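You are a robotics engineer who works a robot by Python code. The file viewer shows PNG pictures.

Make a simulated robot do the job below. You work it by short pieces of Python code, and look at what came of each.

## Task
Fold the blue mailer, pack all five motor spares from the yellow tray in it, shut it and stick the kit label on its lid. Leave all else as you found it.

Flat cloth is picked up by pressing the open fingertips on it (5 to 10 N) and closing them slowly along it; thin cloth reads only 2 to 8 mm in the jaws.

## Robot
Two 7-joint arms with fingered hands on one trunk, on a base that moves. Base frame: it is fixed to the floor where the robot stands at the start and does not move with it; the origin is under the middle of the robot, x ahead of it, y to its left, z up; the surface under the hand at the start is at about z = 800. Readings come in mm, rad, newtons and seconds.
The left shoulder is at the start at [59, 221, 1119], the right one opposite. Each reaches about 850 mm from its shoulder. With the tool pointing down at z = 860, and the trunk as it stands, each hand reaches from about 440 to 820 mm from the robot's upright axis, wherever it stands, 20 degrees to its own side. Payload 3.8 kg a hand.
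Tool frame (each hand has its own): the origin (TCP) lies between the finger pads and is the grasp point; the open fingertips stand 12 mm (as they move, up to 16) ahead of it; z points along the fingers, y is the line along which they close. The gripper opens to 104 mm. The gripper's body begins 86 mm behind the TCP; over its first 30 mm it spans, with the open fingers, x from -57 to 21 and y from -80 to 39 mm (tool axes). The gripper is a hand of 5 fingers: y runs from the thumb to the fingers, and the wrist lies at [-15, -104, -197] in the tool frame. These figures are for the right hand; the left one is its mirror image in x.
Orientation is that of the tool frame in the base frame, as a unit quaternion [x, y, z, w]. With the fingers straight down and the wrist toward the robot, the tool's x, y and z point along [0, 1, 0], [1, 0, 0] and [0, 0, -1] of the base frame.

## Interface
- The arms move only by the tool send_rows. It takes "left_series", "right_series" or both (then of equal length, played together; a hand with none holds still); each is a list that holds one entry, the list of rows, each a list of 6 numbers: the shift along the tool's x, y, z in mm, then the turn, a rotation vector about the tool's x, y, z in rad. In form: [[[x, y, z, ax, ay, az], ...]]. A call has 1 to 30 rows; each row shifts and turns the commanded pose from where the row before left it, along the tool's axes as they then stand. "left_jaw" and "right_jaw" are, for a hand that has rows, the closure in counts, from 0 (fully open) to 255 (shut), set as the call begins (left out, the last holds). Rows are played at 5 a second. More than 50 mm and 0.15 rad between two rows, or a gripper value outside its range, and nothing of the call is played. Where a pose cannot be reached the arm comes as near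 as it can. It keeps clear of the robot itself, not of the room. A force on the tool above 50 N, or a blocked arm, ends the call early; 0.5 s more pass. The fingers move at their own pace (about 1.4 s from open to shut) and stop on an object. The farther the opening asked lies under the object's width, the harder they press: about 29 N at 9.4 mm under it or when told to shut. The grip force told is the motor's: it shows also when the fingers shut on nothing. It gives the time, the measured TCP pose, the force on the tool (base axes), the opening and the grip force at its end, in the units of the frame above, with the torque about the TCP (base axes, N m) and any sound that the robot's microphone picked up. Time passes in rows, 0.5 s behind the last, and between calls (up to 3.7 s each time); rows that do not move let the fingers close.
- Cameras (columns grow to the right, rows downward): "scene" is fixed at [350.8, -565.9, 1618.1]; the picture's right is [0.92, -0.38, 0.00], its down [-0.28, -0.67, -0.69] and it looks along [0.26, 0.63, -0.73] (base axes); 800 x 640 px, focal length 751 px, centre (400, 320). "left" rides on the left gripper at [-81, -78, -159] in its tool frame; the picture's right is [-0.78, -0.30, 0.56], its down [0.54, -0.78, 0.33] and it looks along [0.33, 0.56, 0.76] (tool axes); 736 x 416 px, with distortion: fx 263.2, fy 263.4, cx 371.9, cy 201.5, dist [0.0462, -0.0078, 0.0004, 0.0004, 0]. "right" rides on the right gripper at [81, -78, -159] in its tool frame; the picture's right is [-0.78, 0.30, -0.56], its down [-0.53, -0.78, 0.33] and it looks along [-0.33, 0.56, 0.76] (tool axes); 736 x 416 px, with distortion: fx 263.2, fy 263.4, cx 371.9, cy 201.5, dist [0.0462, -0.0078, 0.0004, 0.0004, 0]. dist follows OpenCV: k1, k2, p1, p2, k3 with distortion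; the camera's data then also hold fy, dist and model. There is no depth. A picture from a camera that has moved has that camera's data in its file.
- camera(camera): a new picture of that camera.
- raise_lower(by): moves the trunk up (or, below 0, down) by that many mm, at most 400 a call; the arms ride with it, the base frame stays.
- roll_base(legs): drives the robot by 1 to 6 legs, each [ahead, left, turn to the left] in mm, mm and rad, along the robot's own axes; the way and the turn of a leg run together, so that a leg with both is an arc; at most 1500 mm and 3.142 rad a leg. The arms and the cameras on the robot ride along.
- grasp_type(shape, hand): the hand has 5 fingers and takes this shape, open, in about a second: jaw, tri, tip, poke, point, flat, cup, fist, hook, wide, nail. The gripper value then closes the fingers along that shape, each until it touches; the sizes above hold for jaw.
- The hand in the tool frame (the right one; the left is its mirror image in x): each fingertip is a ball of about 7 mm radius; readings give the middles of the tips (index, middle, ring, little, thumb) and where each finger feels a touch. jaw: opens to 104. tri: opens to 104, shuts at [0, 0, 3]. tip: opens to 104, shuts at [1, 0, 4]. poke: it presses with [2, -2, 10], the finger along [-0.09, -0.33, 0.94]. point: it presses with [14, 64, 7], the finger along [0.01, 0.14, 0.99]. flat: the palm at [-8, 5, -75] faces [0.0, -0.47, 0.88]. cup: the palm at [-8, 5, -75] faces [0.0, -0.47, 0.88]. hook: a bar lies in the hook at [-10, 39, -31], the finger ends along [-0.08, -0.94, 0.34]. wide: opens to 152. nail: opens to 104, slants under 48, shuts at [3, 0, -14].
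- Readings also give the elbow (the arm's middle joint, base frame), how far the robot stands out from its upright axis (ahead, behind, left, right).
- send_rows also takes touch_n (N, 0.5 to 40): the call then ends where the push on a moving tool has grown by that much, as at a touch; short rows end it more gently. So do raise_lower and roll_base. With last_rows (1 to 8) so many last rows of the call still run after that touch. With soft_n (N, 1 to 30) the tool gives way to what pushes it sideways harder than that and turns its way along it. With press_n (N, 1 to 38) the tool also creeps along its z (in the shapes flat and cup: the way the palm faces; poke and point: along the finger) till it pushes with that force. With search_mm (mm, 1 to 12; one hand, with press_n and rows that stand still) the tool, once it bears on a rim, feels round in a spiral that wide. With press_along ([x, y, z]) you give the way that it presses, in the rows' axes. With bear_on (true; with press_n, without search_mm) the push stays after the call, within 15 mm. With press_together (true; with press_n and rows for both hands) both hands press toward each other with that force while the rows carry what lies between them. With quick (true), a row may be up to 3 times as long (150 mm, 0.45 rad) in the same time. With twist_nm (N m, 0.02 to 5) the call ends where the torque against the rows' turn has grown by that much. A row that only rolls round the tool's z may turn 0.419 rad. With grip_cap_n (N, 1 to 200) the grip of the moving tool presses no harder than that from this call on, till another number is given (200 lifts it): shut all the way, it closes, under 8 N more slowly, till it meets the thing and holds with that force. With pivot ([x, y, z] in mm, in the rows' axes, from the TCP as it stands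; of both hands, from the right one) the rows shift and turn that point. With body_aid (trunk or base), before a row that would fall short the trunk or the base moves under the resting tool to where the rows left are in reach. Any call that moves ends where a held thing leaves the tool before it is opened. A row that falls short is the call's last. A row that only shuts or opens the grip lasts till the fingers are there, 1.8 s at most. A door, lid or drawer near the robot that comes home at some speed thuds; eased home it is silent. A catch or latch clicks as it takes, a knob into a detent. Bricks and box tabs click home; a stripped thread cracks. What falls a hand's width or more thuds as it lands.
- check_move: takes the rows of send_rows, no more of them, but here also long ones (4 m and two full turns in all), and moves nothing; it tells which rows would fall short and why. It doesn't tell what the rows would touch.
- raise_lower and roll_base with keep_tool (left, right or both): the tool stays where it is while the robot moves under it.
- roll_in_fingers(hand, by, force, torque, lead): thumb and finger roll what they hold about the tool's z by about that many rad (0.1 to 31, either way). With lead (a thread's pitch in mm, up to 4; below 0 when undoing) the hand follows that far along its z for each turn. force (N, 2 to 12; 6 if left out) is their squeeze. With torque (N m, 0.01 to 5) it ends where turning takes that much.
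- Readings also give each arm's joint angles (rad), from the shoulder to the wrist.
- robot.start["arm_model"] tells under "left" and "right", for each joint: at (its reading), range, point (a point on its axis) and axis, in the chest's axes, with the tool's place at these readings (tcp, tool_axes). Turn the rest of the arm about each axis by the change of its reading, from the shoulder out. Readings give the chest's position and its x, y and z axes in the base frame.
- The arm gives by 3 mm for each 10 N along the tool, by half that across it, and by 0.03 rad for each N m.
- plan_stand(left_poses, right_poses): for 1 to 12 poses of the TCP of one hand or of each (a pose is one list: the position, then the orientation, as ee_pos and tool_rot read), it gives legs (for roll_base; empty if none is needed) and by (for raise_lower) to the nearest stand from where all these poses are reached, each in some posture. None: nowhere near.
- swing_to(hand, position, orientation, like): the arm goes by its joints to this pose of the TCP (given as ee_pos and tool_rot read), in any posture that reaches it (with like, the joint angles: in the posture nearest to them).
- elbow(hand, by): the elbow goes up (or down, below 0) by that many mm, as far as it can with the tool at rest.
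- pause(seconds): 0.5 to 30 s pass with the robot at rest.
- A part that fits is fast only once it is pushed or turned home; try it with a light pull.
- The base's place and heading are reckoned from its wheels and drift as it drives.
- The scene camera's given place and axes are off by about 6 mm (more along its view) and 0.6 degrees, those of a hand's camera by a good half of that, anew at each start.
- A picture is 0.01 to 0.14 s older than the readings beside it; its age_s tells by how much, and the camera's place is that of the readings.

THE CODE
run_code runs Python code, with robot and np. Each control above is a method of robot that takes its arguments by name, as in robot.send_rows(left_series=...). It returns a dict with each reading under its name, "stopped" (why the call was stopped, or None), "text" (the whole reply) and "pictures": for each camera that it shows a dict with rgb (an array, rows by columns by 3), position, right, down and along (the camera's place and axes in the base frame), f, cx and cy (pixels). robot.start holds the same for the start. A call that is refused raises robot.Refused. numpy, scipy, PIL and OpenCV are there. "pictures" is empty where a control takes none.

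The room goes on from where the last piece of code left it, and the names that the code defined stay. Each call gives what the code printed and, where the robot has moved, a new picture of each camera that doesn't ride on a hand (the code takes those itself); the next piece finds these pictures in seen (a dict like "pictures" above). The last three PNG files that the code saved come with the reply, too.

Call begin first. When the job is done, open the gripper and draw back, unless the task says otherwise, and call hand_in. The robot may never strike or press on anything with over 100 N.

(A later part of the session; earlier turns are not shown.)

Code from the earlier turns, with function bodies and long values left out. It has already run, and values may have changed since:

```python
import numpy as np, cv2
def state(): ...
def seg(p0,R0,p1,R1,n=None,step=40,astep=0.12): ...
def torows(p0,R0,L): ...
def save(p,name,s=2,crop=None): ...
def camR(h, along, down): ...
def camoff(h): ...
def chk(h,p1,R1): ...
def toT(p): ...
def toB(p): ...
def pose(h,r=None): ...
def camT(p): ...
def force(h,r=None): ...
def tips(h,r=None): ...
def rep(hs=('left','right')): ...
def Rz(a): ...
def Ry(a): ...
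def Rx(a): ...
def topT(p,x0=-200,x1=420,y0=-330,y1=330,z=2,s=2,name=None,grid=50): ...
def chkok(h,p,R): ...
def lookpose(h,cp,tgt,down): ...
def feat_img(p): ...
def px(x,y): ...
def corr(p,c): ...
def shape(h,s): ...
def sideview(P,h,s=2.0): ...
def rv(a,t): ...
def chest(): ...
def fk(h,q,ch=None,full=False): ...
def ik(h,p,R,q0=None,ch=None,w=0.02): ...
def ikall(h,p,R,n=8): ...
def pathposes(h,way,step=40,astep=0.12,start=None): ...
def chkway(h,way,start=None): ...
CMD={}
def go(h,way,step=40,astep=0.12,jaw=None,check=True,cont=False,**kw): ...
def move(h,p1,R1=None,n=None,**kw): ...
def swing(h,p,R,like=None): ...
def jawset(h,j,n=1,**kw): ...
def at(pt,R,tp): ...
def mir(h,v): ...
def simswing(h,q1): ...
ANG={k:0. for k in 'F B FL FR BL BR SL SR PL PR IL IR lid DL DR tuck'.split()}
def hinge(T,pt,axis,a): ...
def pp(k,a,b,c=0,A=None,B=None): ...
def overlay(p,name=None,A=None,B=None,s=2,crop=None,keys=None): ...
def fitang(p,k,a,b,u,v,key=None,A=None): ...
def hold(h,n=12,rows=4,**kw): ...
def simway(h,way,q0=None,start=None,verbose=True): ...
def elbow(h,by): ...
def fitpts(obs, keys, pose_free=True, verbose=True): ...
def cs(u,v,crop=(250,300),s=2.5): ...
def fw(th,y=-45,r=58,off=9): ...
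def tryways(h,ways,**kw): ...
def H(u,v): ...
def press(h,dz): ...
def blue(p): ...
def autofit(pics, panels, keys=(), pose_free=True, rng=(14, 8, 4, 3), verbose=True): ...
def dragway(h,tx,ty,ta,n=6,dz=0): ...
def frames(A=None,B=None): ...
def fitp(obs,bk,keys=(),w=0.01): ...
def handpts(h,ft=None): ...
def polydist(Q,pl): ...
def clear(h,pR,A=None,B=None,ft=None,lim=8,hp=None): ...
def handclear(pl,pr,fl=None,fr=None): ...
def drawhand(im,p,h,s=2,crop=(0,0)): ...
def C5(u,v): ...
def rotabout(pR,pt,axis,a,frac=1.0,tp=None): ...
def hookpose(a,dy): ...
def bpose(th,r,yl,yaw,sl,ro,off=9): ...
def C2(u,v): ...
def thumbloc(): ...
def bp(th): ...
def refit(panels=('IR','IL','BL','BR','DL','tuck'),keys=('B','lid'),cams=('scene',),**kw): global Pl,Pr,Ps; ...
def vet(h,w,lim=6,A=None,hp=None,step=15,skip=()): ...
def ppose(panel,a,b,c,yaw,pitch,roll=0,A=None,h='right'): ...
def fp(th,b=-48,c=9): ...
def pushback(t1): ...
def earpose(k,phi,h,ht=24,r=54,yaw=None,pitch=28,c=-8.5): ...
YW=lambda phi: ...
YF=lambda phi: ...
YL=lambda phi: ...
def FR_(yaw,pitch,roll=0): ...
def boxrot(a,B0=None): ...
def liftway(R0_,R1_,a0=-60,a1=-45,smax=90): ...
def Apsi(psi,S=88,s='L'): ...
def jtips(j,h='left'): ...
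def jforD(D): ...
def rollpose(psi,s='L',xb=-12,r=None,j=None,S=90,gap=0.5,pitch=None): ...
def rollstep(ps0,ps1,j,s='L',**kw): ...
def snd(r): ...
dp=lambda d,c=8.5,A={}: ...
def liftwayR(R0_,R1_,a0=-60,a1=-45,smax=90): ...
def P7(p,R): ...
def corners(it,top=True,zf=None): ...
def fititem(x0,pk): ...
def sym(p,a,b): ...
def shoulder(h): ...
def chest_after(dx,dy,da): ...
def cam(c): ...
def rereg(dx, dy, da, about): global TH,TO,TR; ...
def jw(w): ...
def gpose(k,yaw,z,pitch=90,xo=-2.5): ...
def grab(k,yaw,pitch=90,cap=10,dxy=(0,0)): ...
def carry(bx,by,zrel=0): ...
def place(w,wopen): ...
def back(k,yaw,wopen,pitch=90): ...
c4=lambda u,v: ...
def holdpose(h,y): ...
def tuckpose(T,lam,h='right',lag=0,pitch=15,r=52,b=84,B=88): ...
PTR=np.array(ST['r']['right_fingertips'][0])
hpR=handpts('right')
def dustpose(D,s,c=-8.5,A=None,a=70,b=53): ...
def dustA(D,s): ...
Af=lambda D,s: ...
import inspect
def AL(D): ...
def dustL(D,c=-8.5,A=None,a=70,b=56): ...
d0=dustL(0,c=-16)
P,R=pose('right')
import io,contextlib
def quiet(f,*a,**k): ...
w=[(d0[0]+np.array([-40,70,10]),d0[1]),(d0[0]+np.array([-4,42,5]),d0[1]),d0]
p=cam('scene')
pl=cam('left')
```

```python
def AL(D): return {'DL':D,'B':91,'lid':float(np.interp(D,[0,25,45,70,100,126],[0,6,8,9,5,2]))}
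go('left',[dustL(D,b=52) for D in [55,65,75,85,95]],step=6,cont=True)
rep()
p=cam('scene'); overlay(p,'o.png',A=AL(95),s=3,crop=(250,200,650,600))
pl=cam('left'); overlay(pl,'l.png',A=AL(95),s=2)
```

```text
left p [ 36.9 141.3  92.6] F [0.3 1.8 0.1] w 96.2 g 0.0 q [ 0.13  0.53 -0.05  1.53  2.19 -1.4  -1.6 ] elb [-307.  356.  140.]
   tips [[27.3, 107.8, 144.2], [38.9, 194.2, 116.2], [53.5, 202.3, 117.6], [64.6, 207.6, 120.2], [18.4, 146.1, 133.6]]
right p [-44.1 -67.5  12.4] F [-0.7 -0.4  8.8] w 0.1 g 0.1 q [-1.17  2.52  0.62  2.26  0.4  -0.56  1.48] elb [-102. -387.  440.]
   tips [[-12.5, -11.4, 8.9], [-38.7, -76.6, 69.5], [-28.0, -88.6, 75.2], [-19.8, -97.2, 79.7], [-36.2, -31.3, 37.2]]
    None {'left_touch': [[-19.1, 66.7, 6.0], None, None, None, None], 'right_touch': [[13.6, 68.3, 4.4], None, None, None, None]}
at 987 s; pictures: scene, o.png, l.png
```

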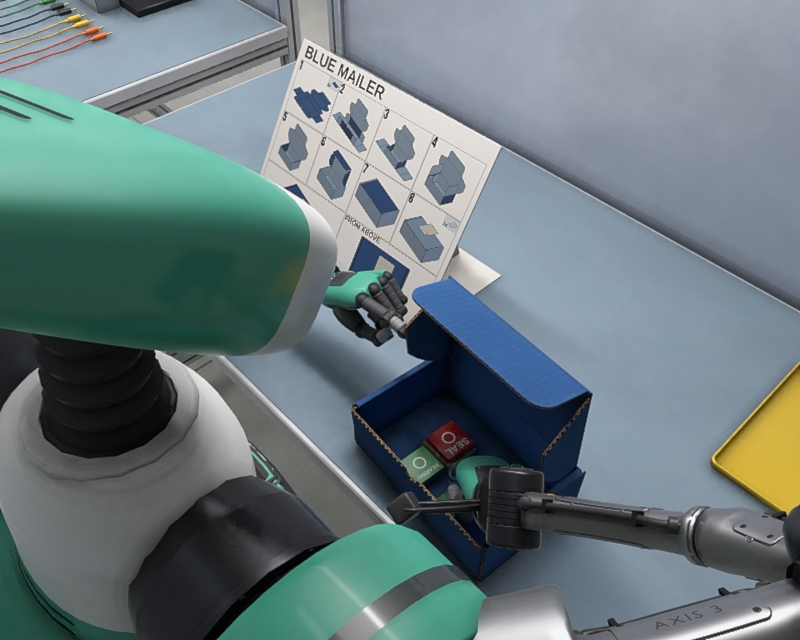

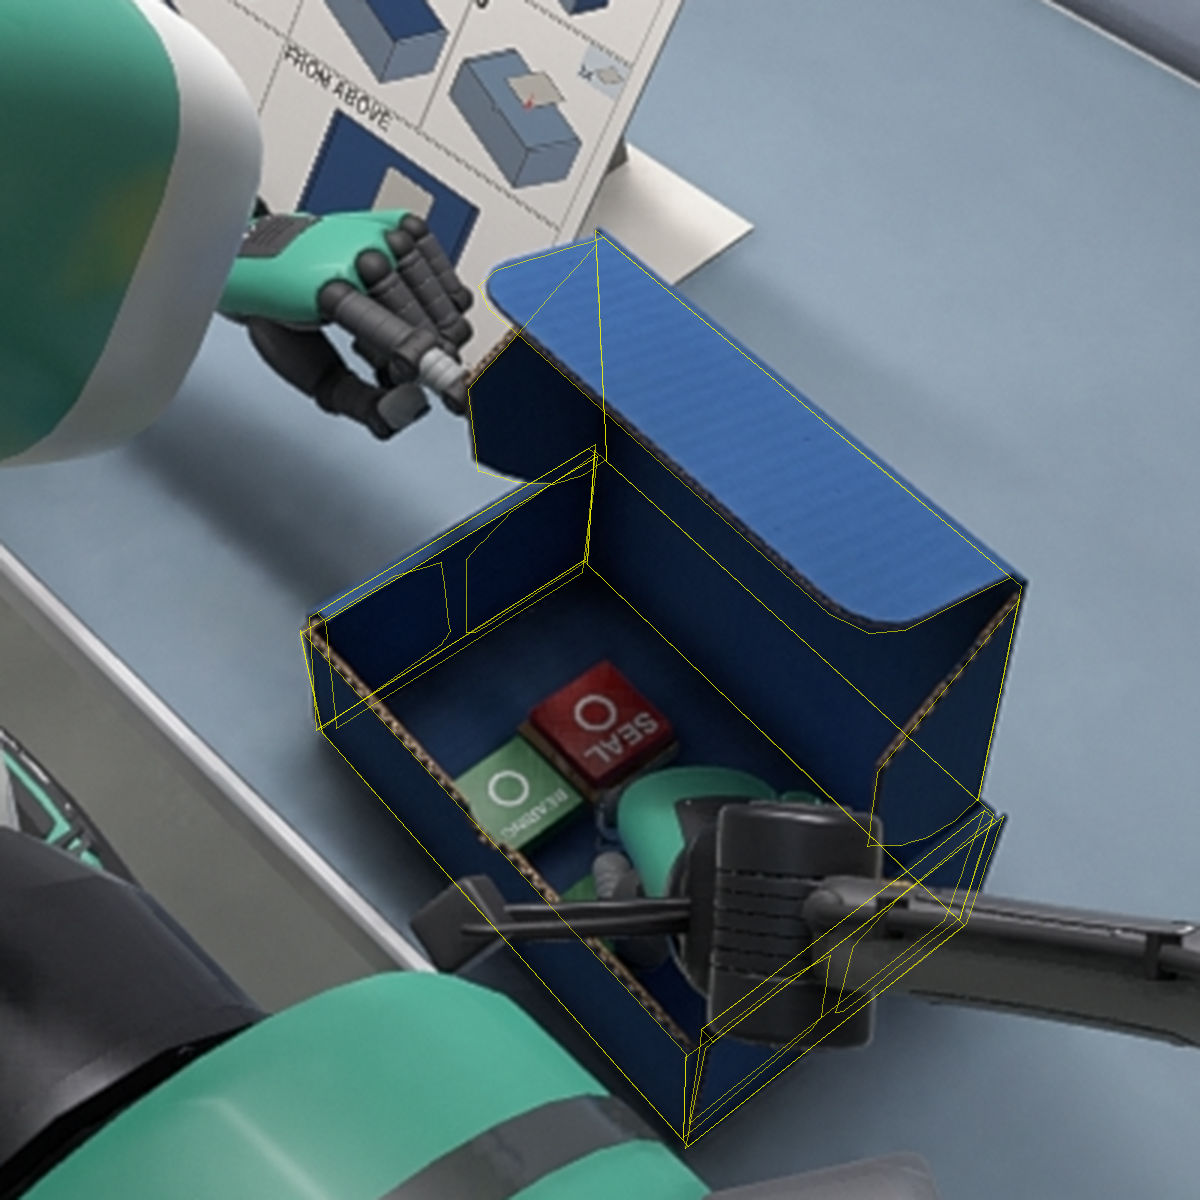

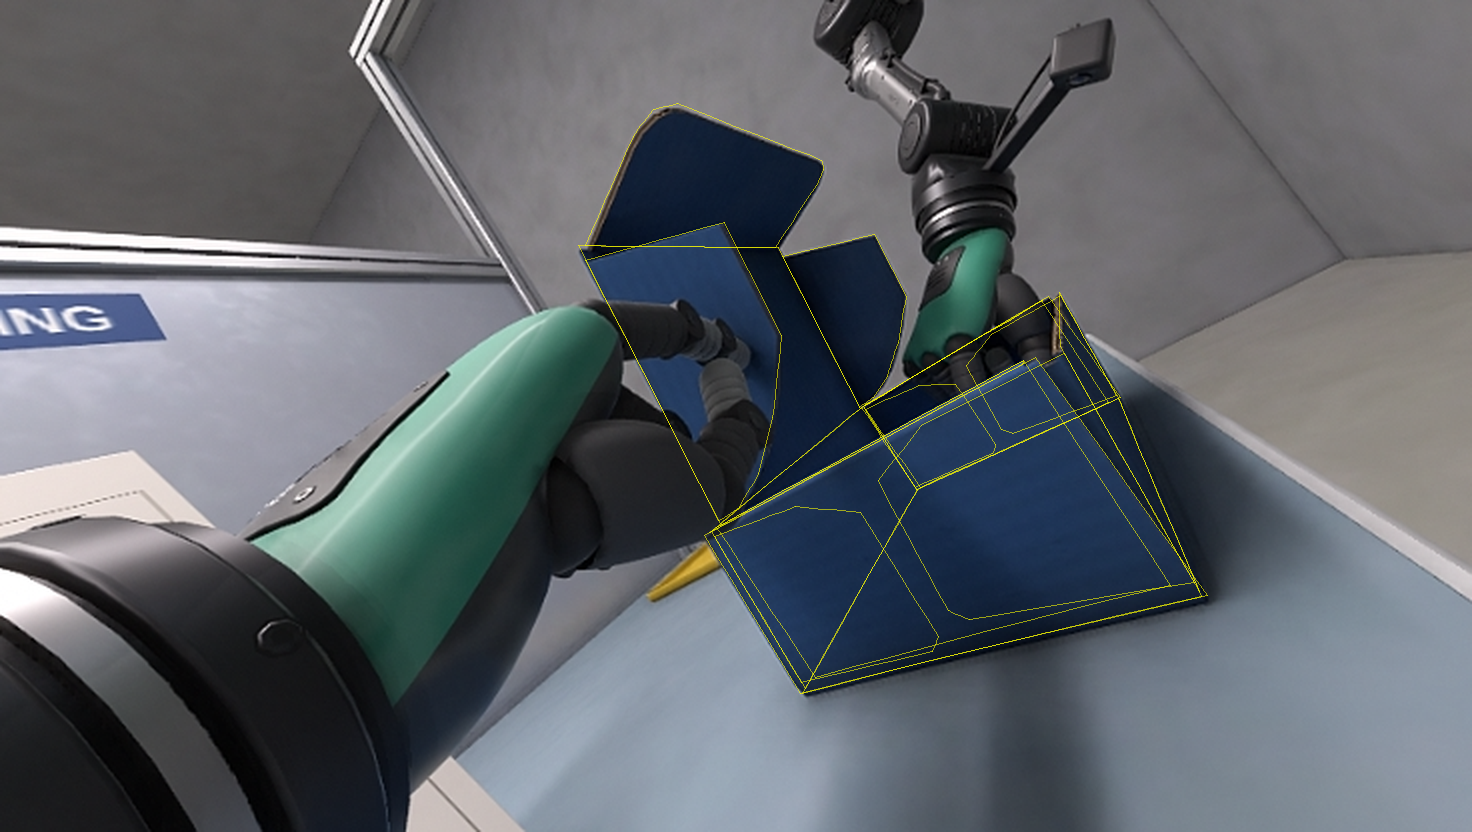

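```python
def AL(D): return {'DL':D,'B':91,'lid':float(np.interp(D,[0,25,45,70,100,126],[0,6,8,9,4.5,2]))}
go('left',[dustL(D,b=52) for D in [103,111,119,126]],step=5,cont=True)
rep()
p=cam('scene'); overlay(p,'o.png',A=AL(126),s=3,crop=(250,200,650,600))
pl=cam('left'); overlay(pl,'l.png',A=AL(126),s=2)
```

```text
left p [ 43.4 110.5  95.4] F [-1.   1.9  0.6] w 0.0 g 0.1 q [ 0.13  0.48 -0.08  1.58  2.15 -1.32 -1.59] elb [-309.  346.  133.]
   tips [[35.1, 76.4, 149.2], [43.9, 163.6, 118.8], [58.3, 172.0, 120.2], [69.3, 177.6, 122.8], [24.6, 115.1, 136.3]]
right p [-43.8 -67.6  12.6] F [-0.5 -0.4  9.5] w 0.1 g 0.1 q [-1.17  2.52  0.62  2.26  0.4  -0.56  1.48] elb [-102. -387.  440.]
   tips [[-12.1, -11.5, 9.3], [-38.7, -76.8, 69.7], [-28.1, -88.8, 75.5], [-20.0, -97.5, 80.0], [-36.0, -31.5, 37.5]]
    None {'left_touch': [[-10.4, 69.9, 4.9], None, None, None, None], 'right_touch': [[14.0, 67.2, 4.2], None, None, None, None]}
at 989 s; pictures: scene, o.png, l.png
```

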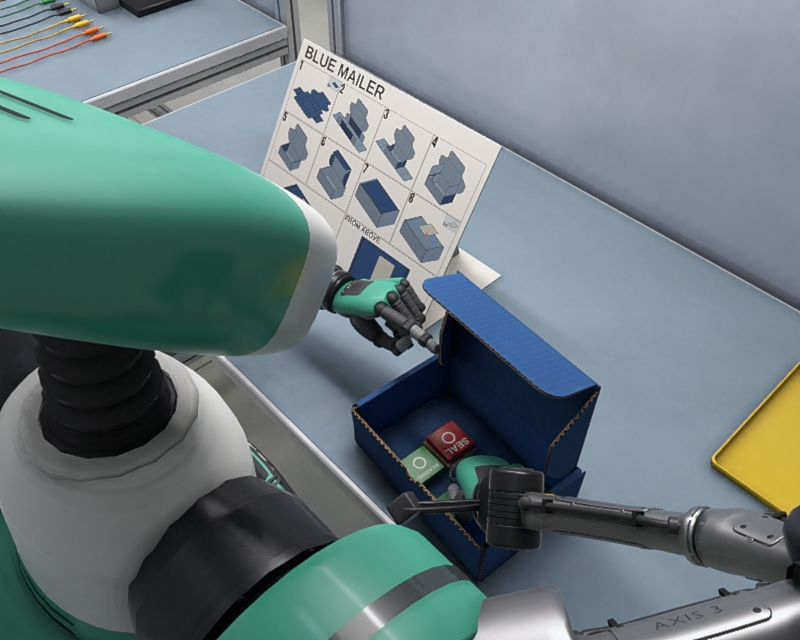

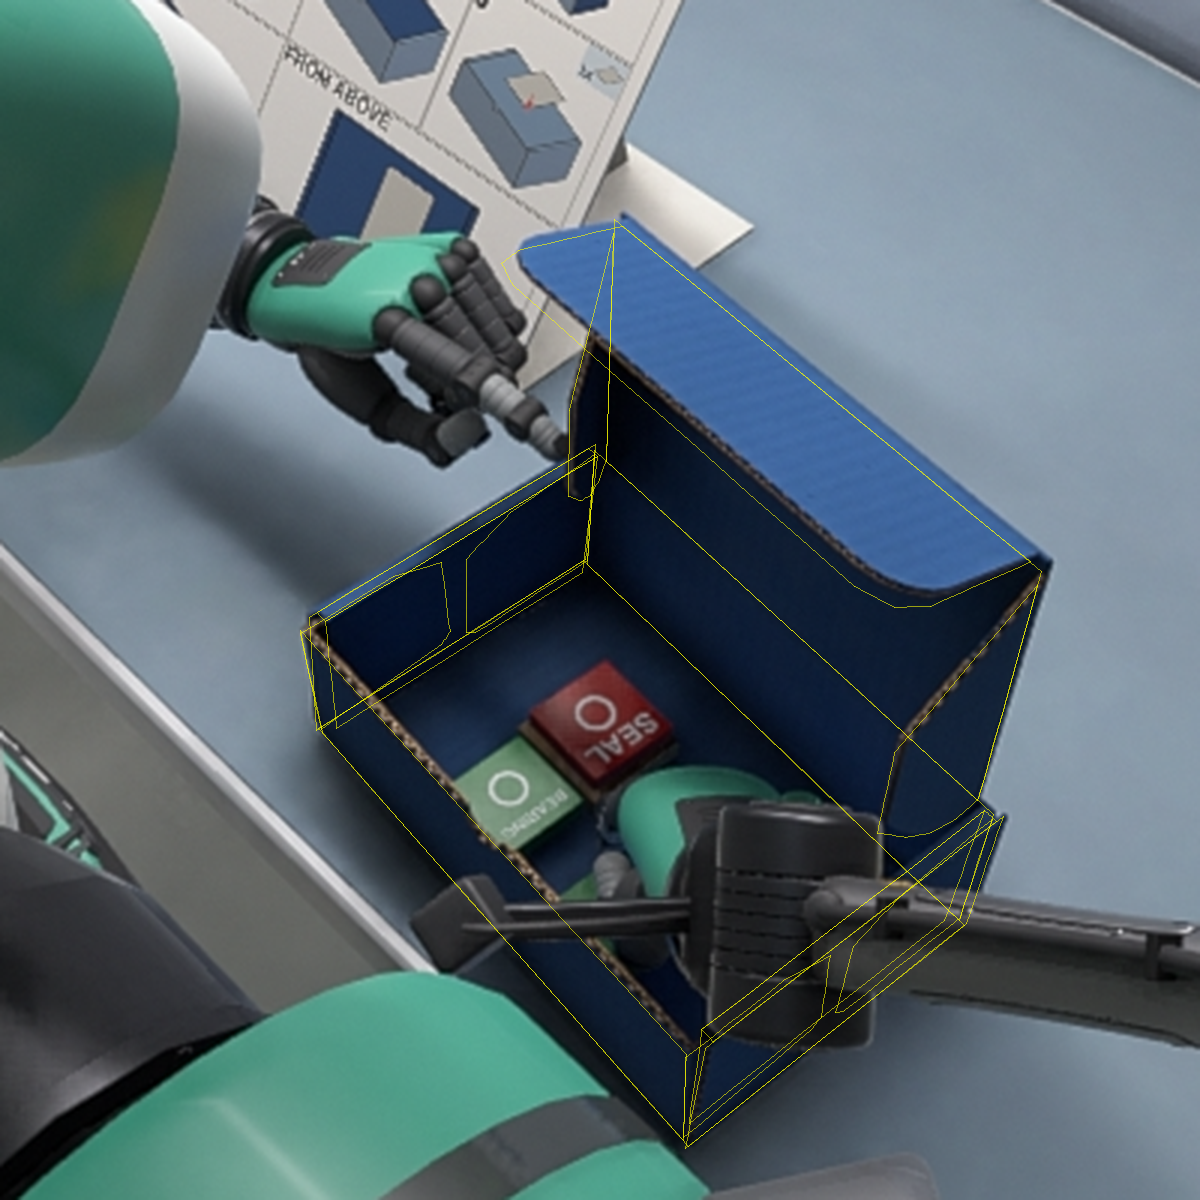

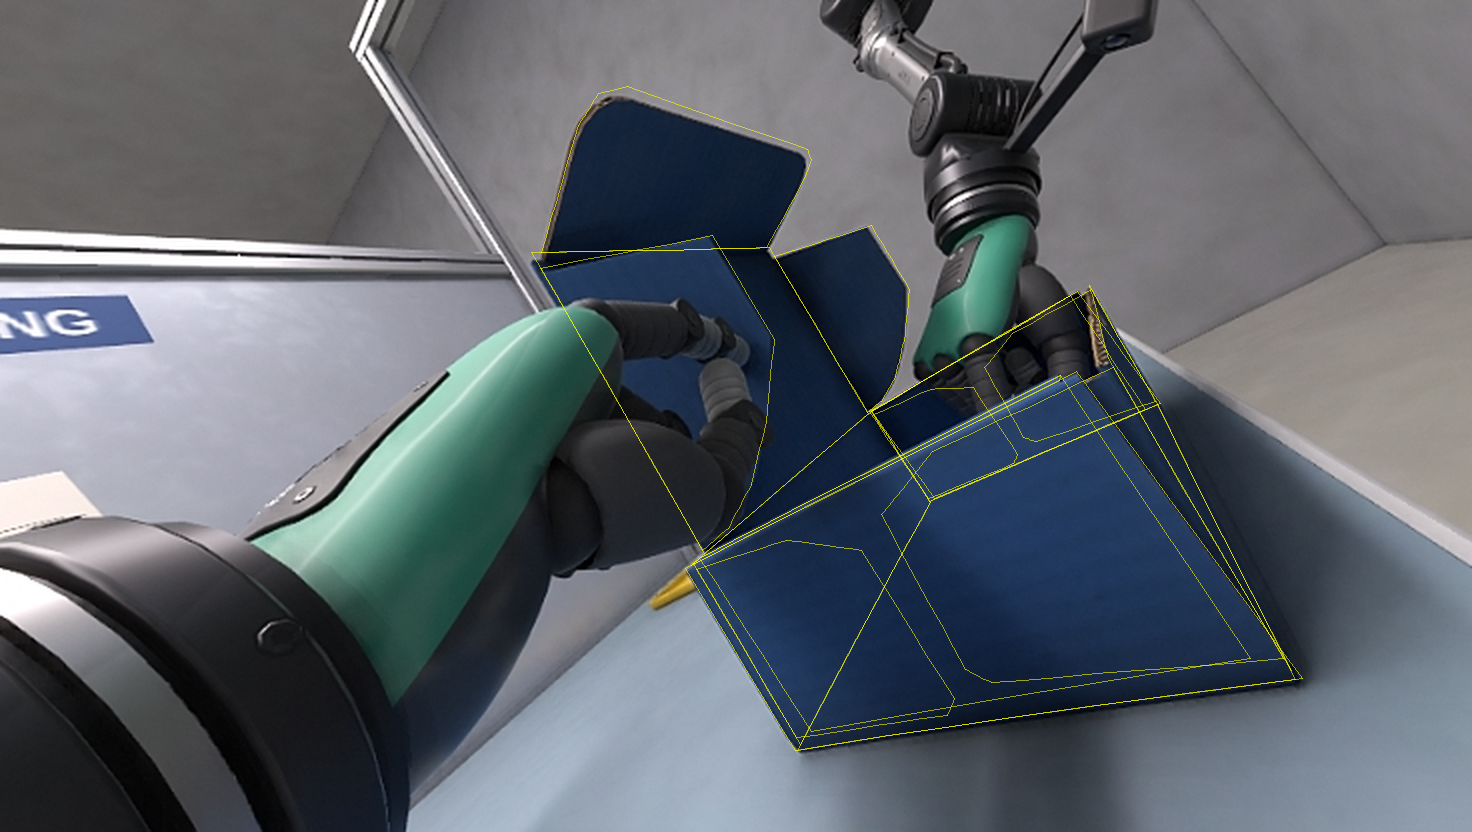

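```python
A2=lambda D:{'DL':D,'B':90.8,'lid':0.5}
go('left',[dustL(127,b=52,A=A2(127))],step=3,cont=True)
go('left',[dustL(D,b=52,A=A2(D)) for D in [115,100,85,70]],step=8,cont=True)
c=CMD['left']
go('left',[(c[0]+np.array([-25,70,15]),c[1])],step=25,cont=True)
rep()
p=cam('scene'); pl=cam('left')
ANG['DL']=84.5; ANG['lid']=0.3
overlay(p,'o.png',s=3,crop=(250,200,650,600))
overlay(pl,'l.png',s=2)
```

```text
left p [ 29.3 229.  112.2] F [ 0.   0.4 -0.8] w 0.0 g 0.0 q [ 0.18  0.65  0.05  1.39  2.3  -1.62 -1.6 ] elb [-296.  389.  163.]
   tips [[18.7, 195.6, 166.0], [33.7, 281.9, 135.6], [48.6, 289.3, 137.0], [60.0, 294.1, 139.7], [10.9, 234.9, 153.1]]
right p [-43.  -67.8  12.9] F [0.7 1.  9.2] w 95.6 g 0.2 q [-1.18  2.52  0.63  2.26  0.4  -0.56  1.48] elb [-105. -381.  444.]
   tips [[-12.5, -12.1, 9.5], [-37.7, -77.1, 70.0], [-27.0, -89.1, 75.7], [-18.9, -97.7, 80.1], [-35.2, -31.7, 37.8]]
    None {'right_touch': [[13.9, 66.8, 6.2], None, None, None, None]}
at 994 s; pictures: scene, o.png, l.png
```

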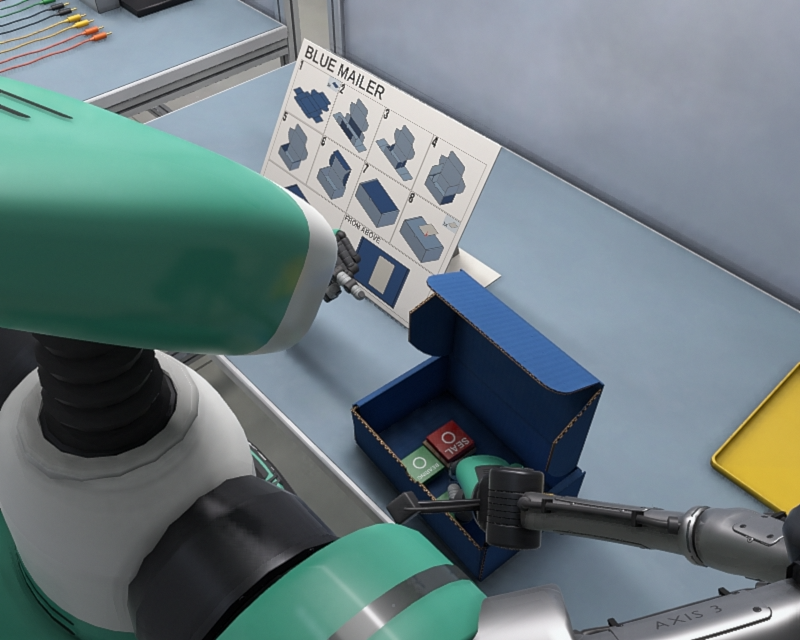

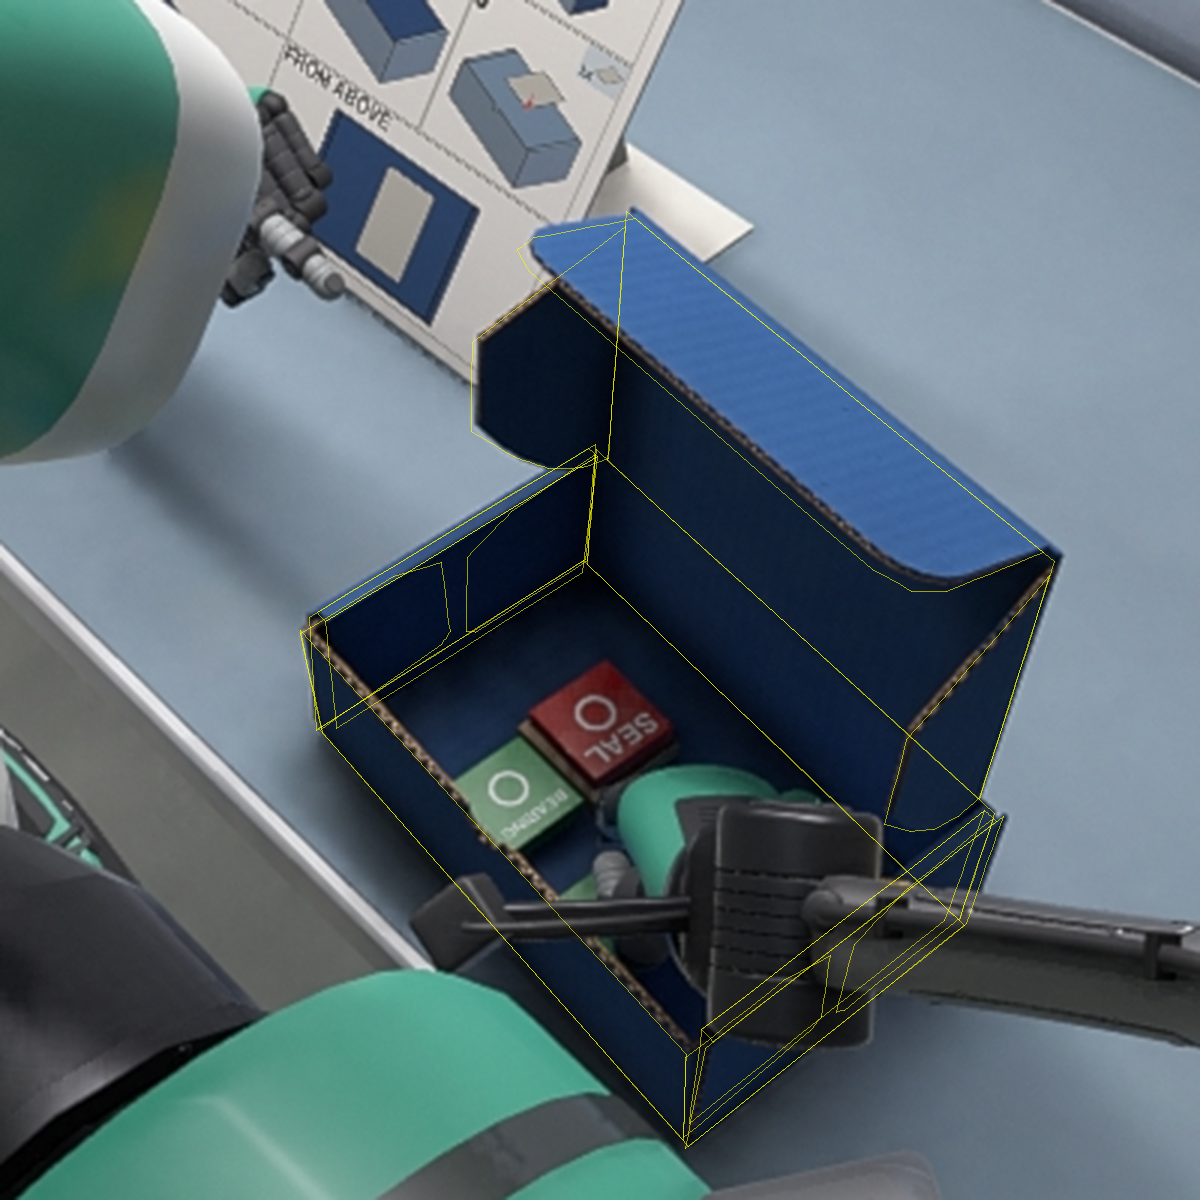

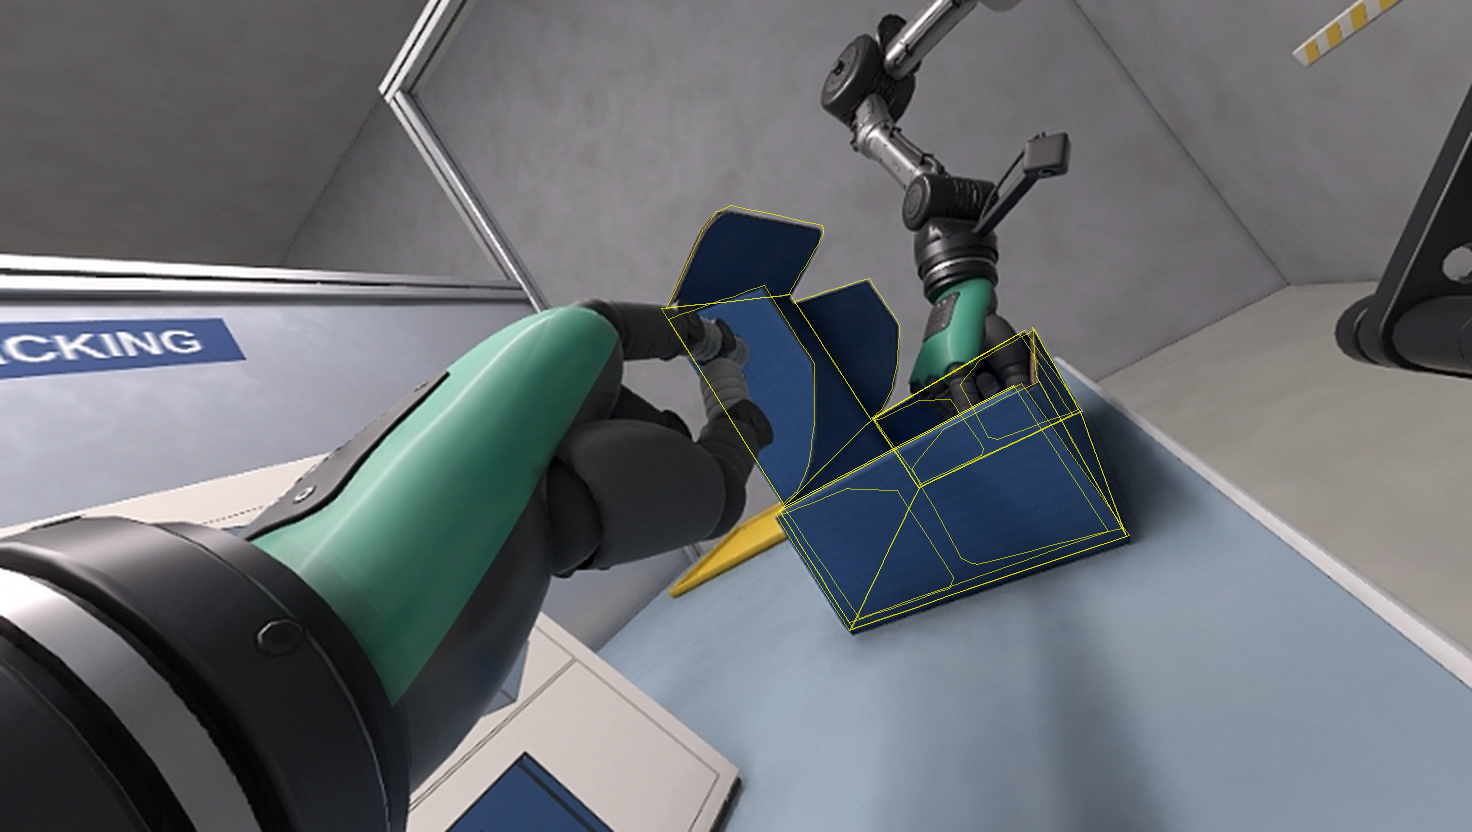

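```python
print(autofit([p],['lid','tuck','DL','DR','B'],keys=('lid','tuck','DL','DR'),pose_free=False))
print(ANG)
P,R=pose('right')
t0=P+R@PTR
for name,w in {
 'a':[(P+np.array([0,0,60.]),R),(P+np.array([-12,3,100.]),R),at([-50,-90,115],FR_(60,85),PTR),at([-30,-200,130],FR_(60,75),PTR),at([40,-260,170],FR_(50,65),PTR)],
 'b':[(P+np.array([0,0,60.]),R),(P+np.array([-12,3,100.]),R),at([-45,-60,112],FR_(70,80),PTR),at([-40,-170,115],FR_(75,70),PTR),at([40,-230,150],FR_(70,60),PTR)]}.items():
    print(name,vet('right',w,lim=12,hp=hpR))
```

```text
{'x': 3.4, 'y': -6.8, 'a': -5.2, 'z': 1.2, 'p': 0.0, 'r': 0.0} {'lid': -1.3, 'tuck': 67.9, 'DL': 88.3, 'DR': 83.4} n [230] med 0.5
None
{'F': np.float64(84.43995566805661), 'B': 90.5, 'FL': 90, 'FR': 90, 'BL': 90, 'BR': 90, 'SL': 90, 'SR': 90, 'PL': 90.0, 'PR': 90.0, 'IL': 90.0, 'IR': 90.0, 'lid': np.float64(-1.3300080827581784), 'DL': np.float64(88.3486177175498), 'DR': np.float64(83.41644191106187), 'tuck': np.float64(67.90394723743046)}
   [-43. -68.  58.] {'palm-DR': 12}
   [-43. -68.  73.] {'palm-DR': 12}
   [-60. -91. 111.] {'palm-DR': 8}
   [ -62. -103.  110.] {'palm-DR': 2, 'lit-DR': 7}
   [ -64. -116.  109.] {'palm-DR': 1, 'lit-DR': 2}
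   [ -67. -129.  109.] {'palm-DR': 10, 'lit-DR': 9}
a True
   [-43. -68.  58.] {'palm-DR': 12}
   [-43. -68.  73.] {'palm-DR': 12}
   [-55. -90. 107.] {'palm-DR': 5}
   [ -55. -102.  104.] {'palm-DR': -2, 'lit-DR': 7}
   [ -55. -115.  101.] {'palm-DR': -7, 'lit-DR': -3}
   [ -55. -127.   98.] {'palm-DR': 1, 'ring-DR': 10, 'lit-DR': -1}
   [ -53. -140.   97.] {'palm-DR': 8, 'ring-DR': 8, 'lit-DR': 10}
b False
at 994 s; pictures: scene
```

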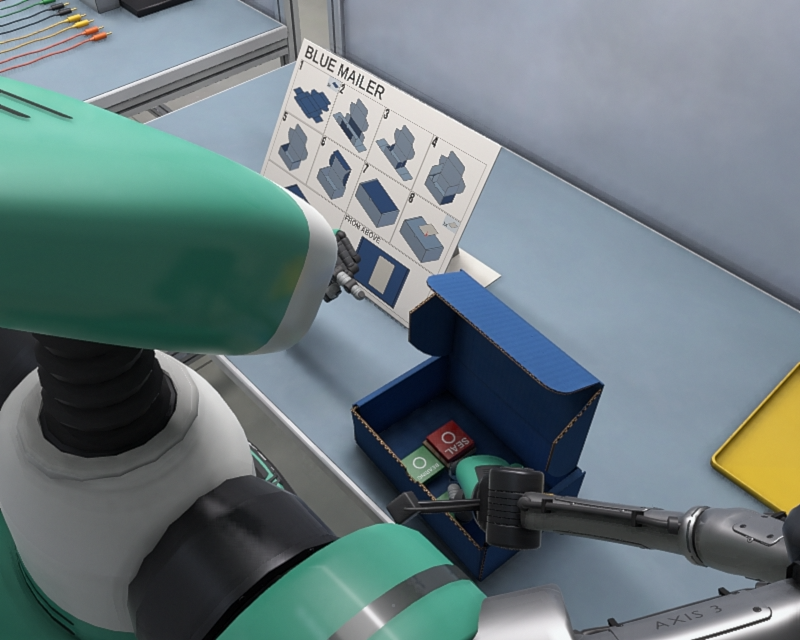

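```python
w=[(P+np.array([0,2,60.]),R),(P+np.array([-18,6,100.]),R),at([-68,-60,115],FR_(55,88),PTR),at([-62,-130,118],FR_(55,80),PTR),at([-35,-210,130],FR_(55,75),PTR),at([40,-260,170],FR_(50,65),PTR)]
if vet('right',w,lim=10,hp=hpR):
    go('right',w[:1],step=15)
    go('right',w[1:],step=25,cont=True)
rep()
p=cam('scene');overlay(p,'o.png',s=3,crop=(250,200,650,600))
pr=cam('right');overlay(pr,'r.png',s=2)
```

```text
right hand would fall short: row 4, 5, 6, 7 (row 4: joint 4 at its end (1 is at the shoulder); short by 13.0 mm and 0.017 rad; another posture of the arm reaches the last pose; with body_aid the robot looks for a place from which the rows are in reach)
left p [ 29.3 229.  112.2] F [ 0.   0.4 -0.8] w 0.0 g 0.0 q [ 0.18  0.65  0.05  1.39  2.3  -1.62 -1.6 ] elb [-296.  389.  163.]
   tips [[18.7, 195.6, 166.0], [33.7, 281.9, 135.6], [48.6, 289.3, 137.0], [60.0, 294.1, 139.7], [10.9, 234.9, 153.1]]
right p [-43.  -67.8  12.9] F [0.7 1.  9.2] w 95.6 g 0.2 q [-1.18  2.52  0.63  2.26  0.4  -0.56  1.48] elb [-105. -381.  444.]
   tips [[-12.5, -12.1, 9.5], [-37.7, -77.1, 70.0], [-27.0, -89.1, 75.7], [-18.9, -97.7, 80.1], [-35.2, -31.7, 37.8]]
    None {'right_touch': [[13.9, 66.8, 6.2], None, None, None, None]}
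at 994 s; pictures: scene, o.png, r.png
```

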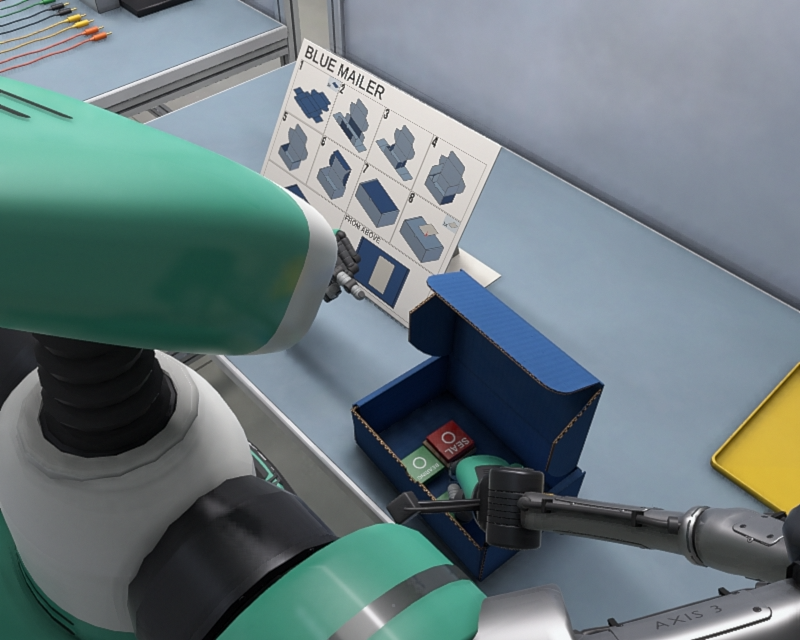

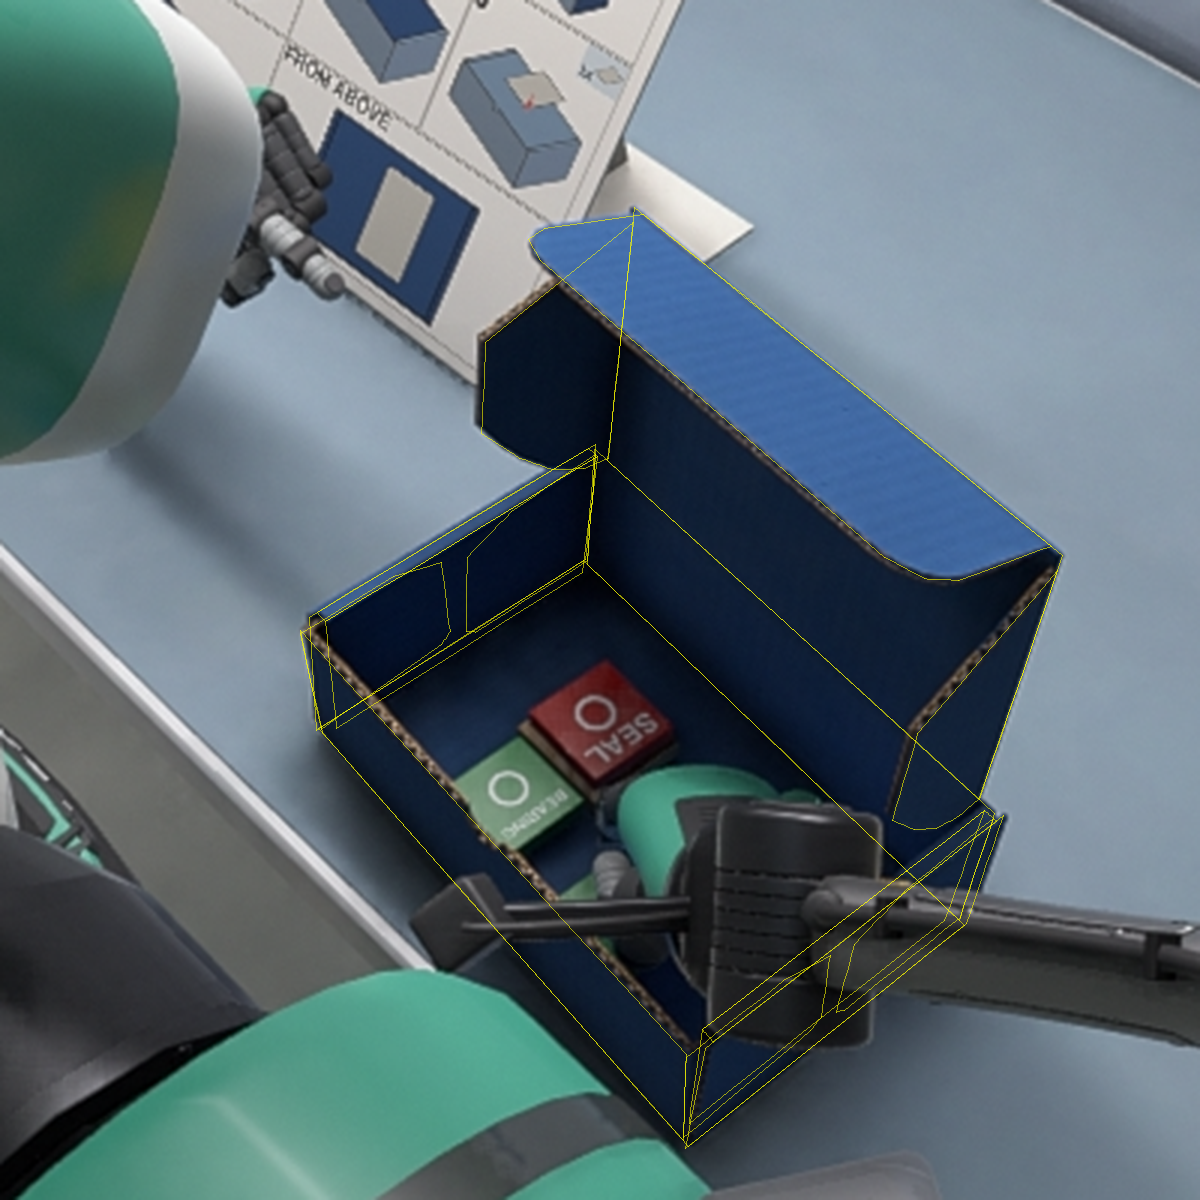

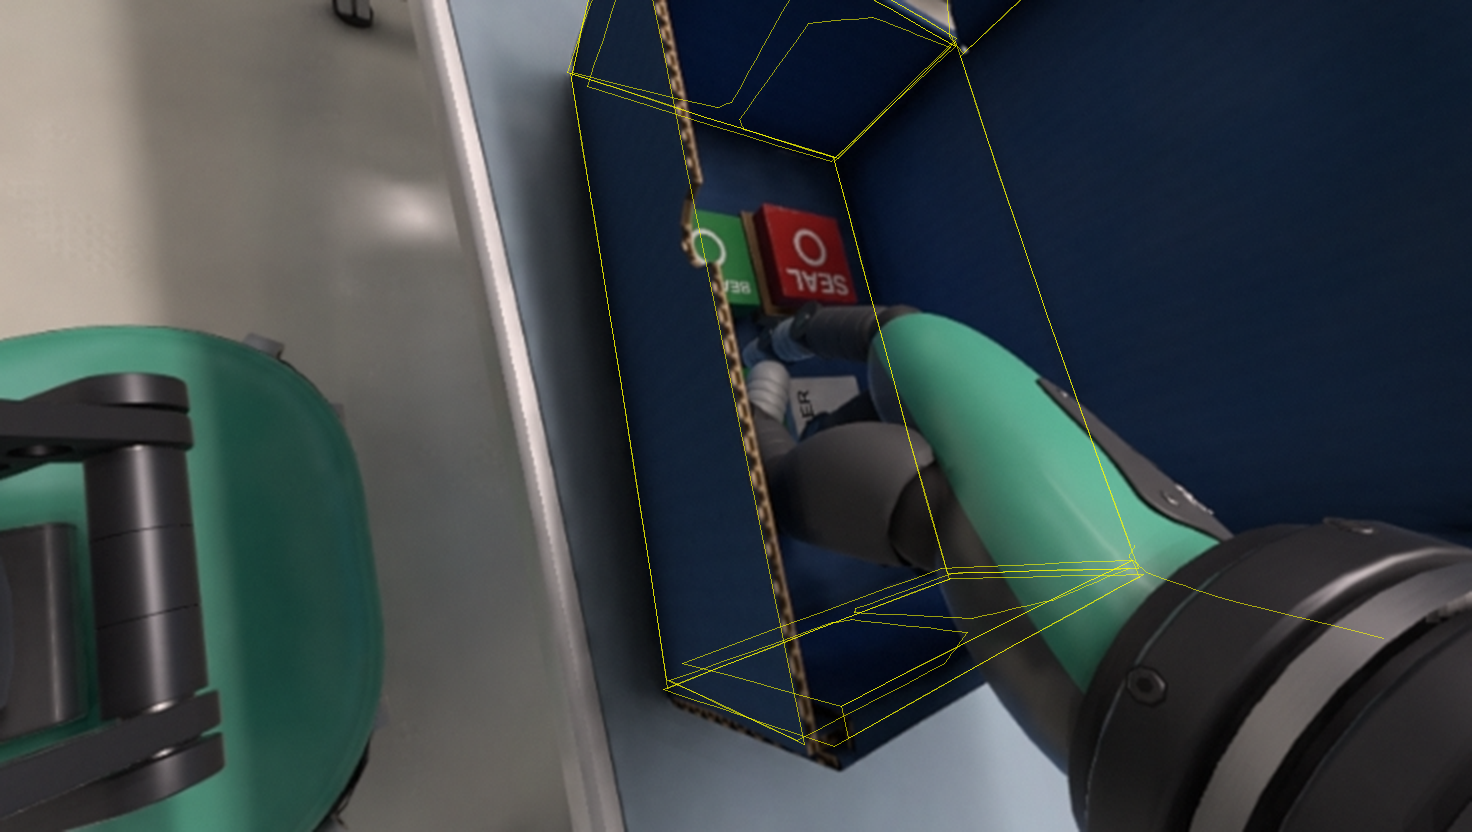

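```python
SH=np.array([-350,-231,405.])
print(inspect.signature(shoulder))
try: print(shoulder('right'))
except Exception as e: print(e)
def wr(h,q): return q[0]+q[1]@np.array([15 if h=='left' else -15,-104,-197.])
print(np.linalg.norm(wr('right',pose('right'))-SH))
for q in w: print(round(np.linalg.norm(wr('right',q)-SH)))
res=[]
for yaw in [55,65,75,85]:
  for pit in [60,70,80,90]:
    for x in [-50,-60,-70,-80]:
        m=99;d=999
        for y in [-30,-50,-70,-90,-110,-140,-170]:
            q=at([x,y,112],FR_(yaw,pit),PTR)
            c=clear('right',q,lim=30,hp=hpR); m=min([m]+list(c.values())); d=min(d,np.linalg.norm(wr('right',q)-SH))
        if m>=8: res.append((round(d),m,yaw,pit,x))
print(sorted(res)[::-1][:12])
```

```text
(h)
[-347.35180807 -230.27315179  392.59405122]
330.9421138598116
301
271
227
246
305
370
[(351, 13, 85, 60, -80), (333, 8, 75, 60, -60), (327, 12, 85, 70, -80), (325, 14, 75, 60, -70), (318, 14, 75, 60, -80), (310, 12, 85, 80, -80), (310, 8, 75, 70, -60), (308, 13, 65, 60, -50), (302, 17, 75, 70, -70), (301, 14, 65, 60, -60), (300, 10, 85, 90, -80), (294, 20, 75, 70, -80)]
at 994 s; pictures: none, as the robot has not moved
```

```python
w=[(P+np.array([0,2,60.]),R),(P+np.array([-12,6,100.]),R),at([-62,-15,114],FR_(68,80),PTR),at([-70,-50,114],FR_(75,70),PTR),at([-68,-150,116],FR_(75,70),PTR),at([-35,-210,130],FR_(70,68),PTR),at([50,-240,170],FR_(60,60),PTR)]
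if vet('right',w,lim=10,hp=hpR):
    go('right',w[:1],step=15)
    go('right',w[1:],step=25,cont=True)
rep()
p=cam('scene');overlay(p,'o.png',s=3,crop=(250,200,650,600))
pr=cam('right');overlay(pr,'r.png',s=2)
```

```text
left p [ 30.1 229.6 112. ] F [ 0.8 -0.2 -0.5] w 0.0 g 0.1 q [ 0.18  0.65  0.03  1.37  2.3  -1.62 -1.62] elb [-296.  391.  168.]
   tips [[19.4, 196.1, 165.7], [34.7, 282.4, 135.5], [49.7, 289.8, 136.9], [61.1, 294.5, 139.5], [11.8, 235.5, 153.0]]
right p [  32.3 -296.4  133. ] F [-0.1 -0.2 -0.7] w 0.0 g 0.1 q [-0.25  1.94 -0.33  1.92  0.39  0.7   0.89] elb [-286. -508.  476.]
   tips [[48.7, -241.5, 163.3], [24.1, -329.8, 179.8], [35.6, -341.8, 183.8], [44.2, -350.5, 187.1], [23.3, -274.9, 170.9]]
at 1000 s; pictures: scene, o.png, r.png
```

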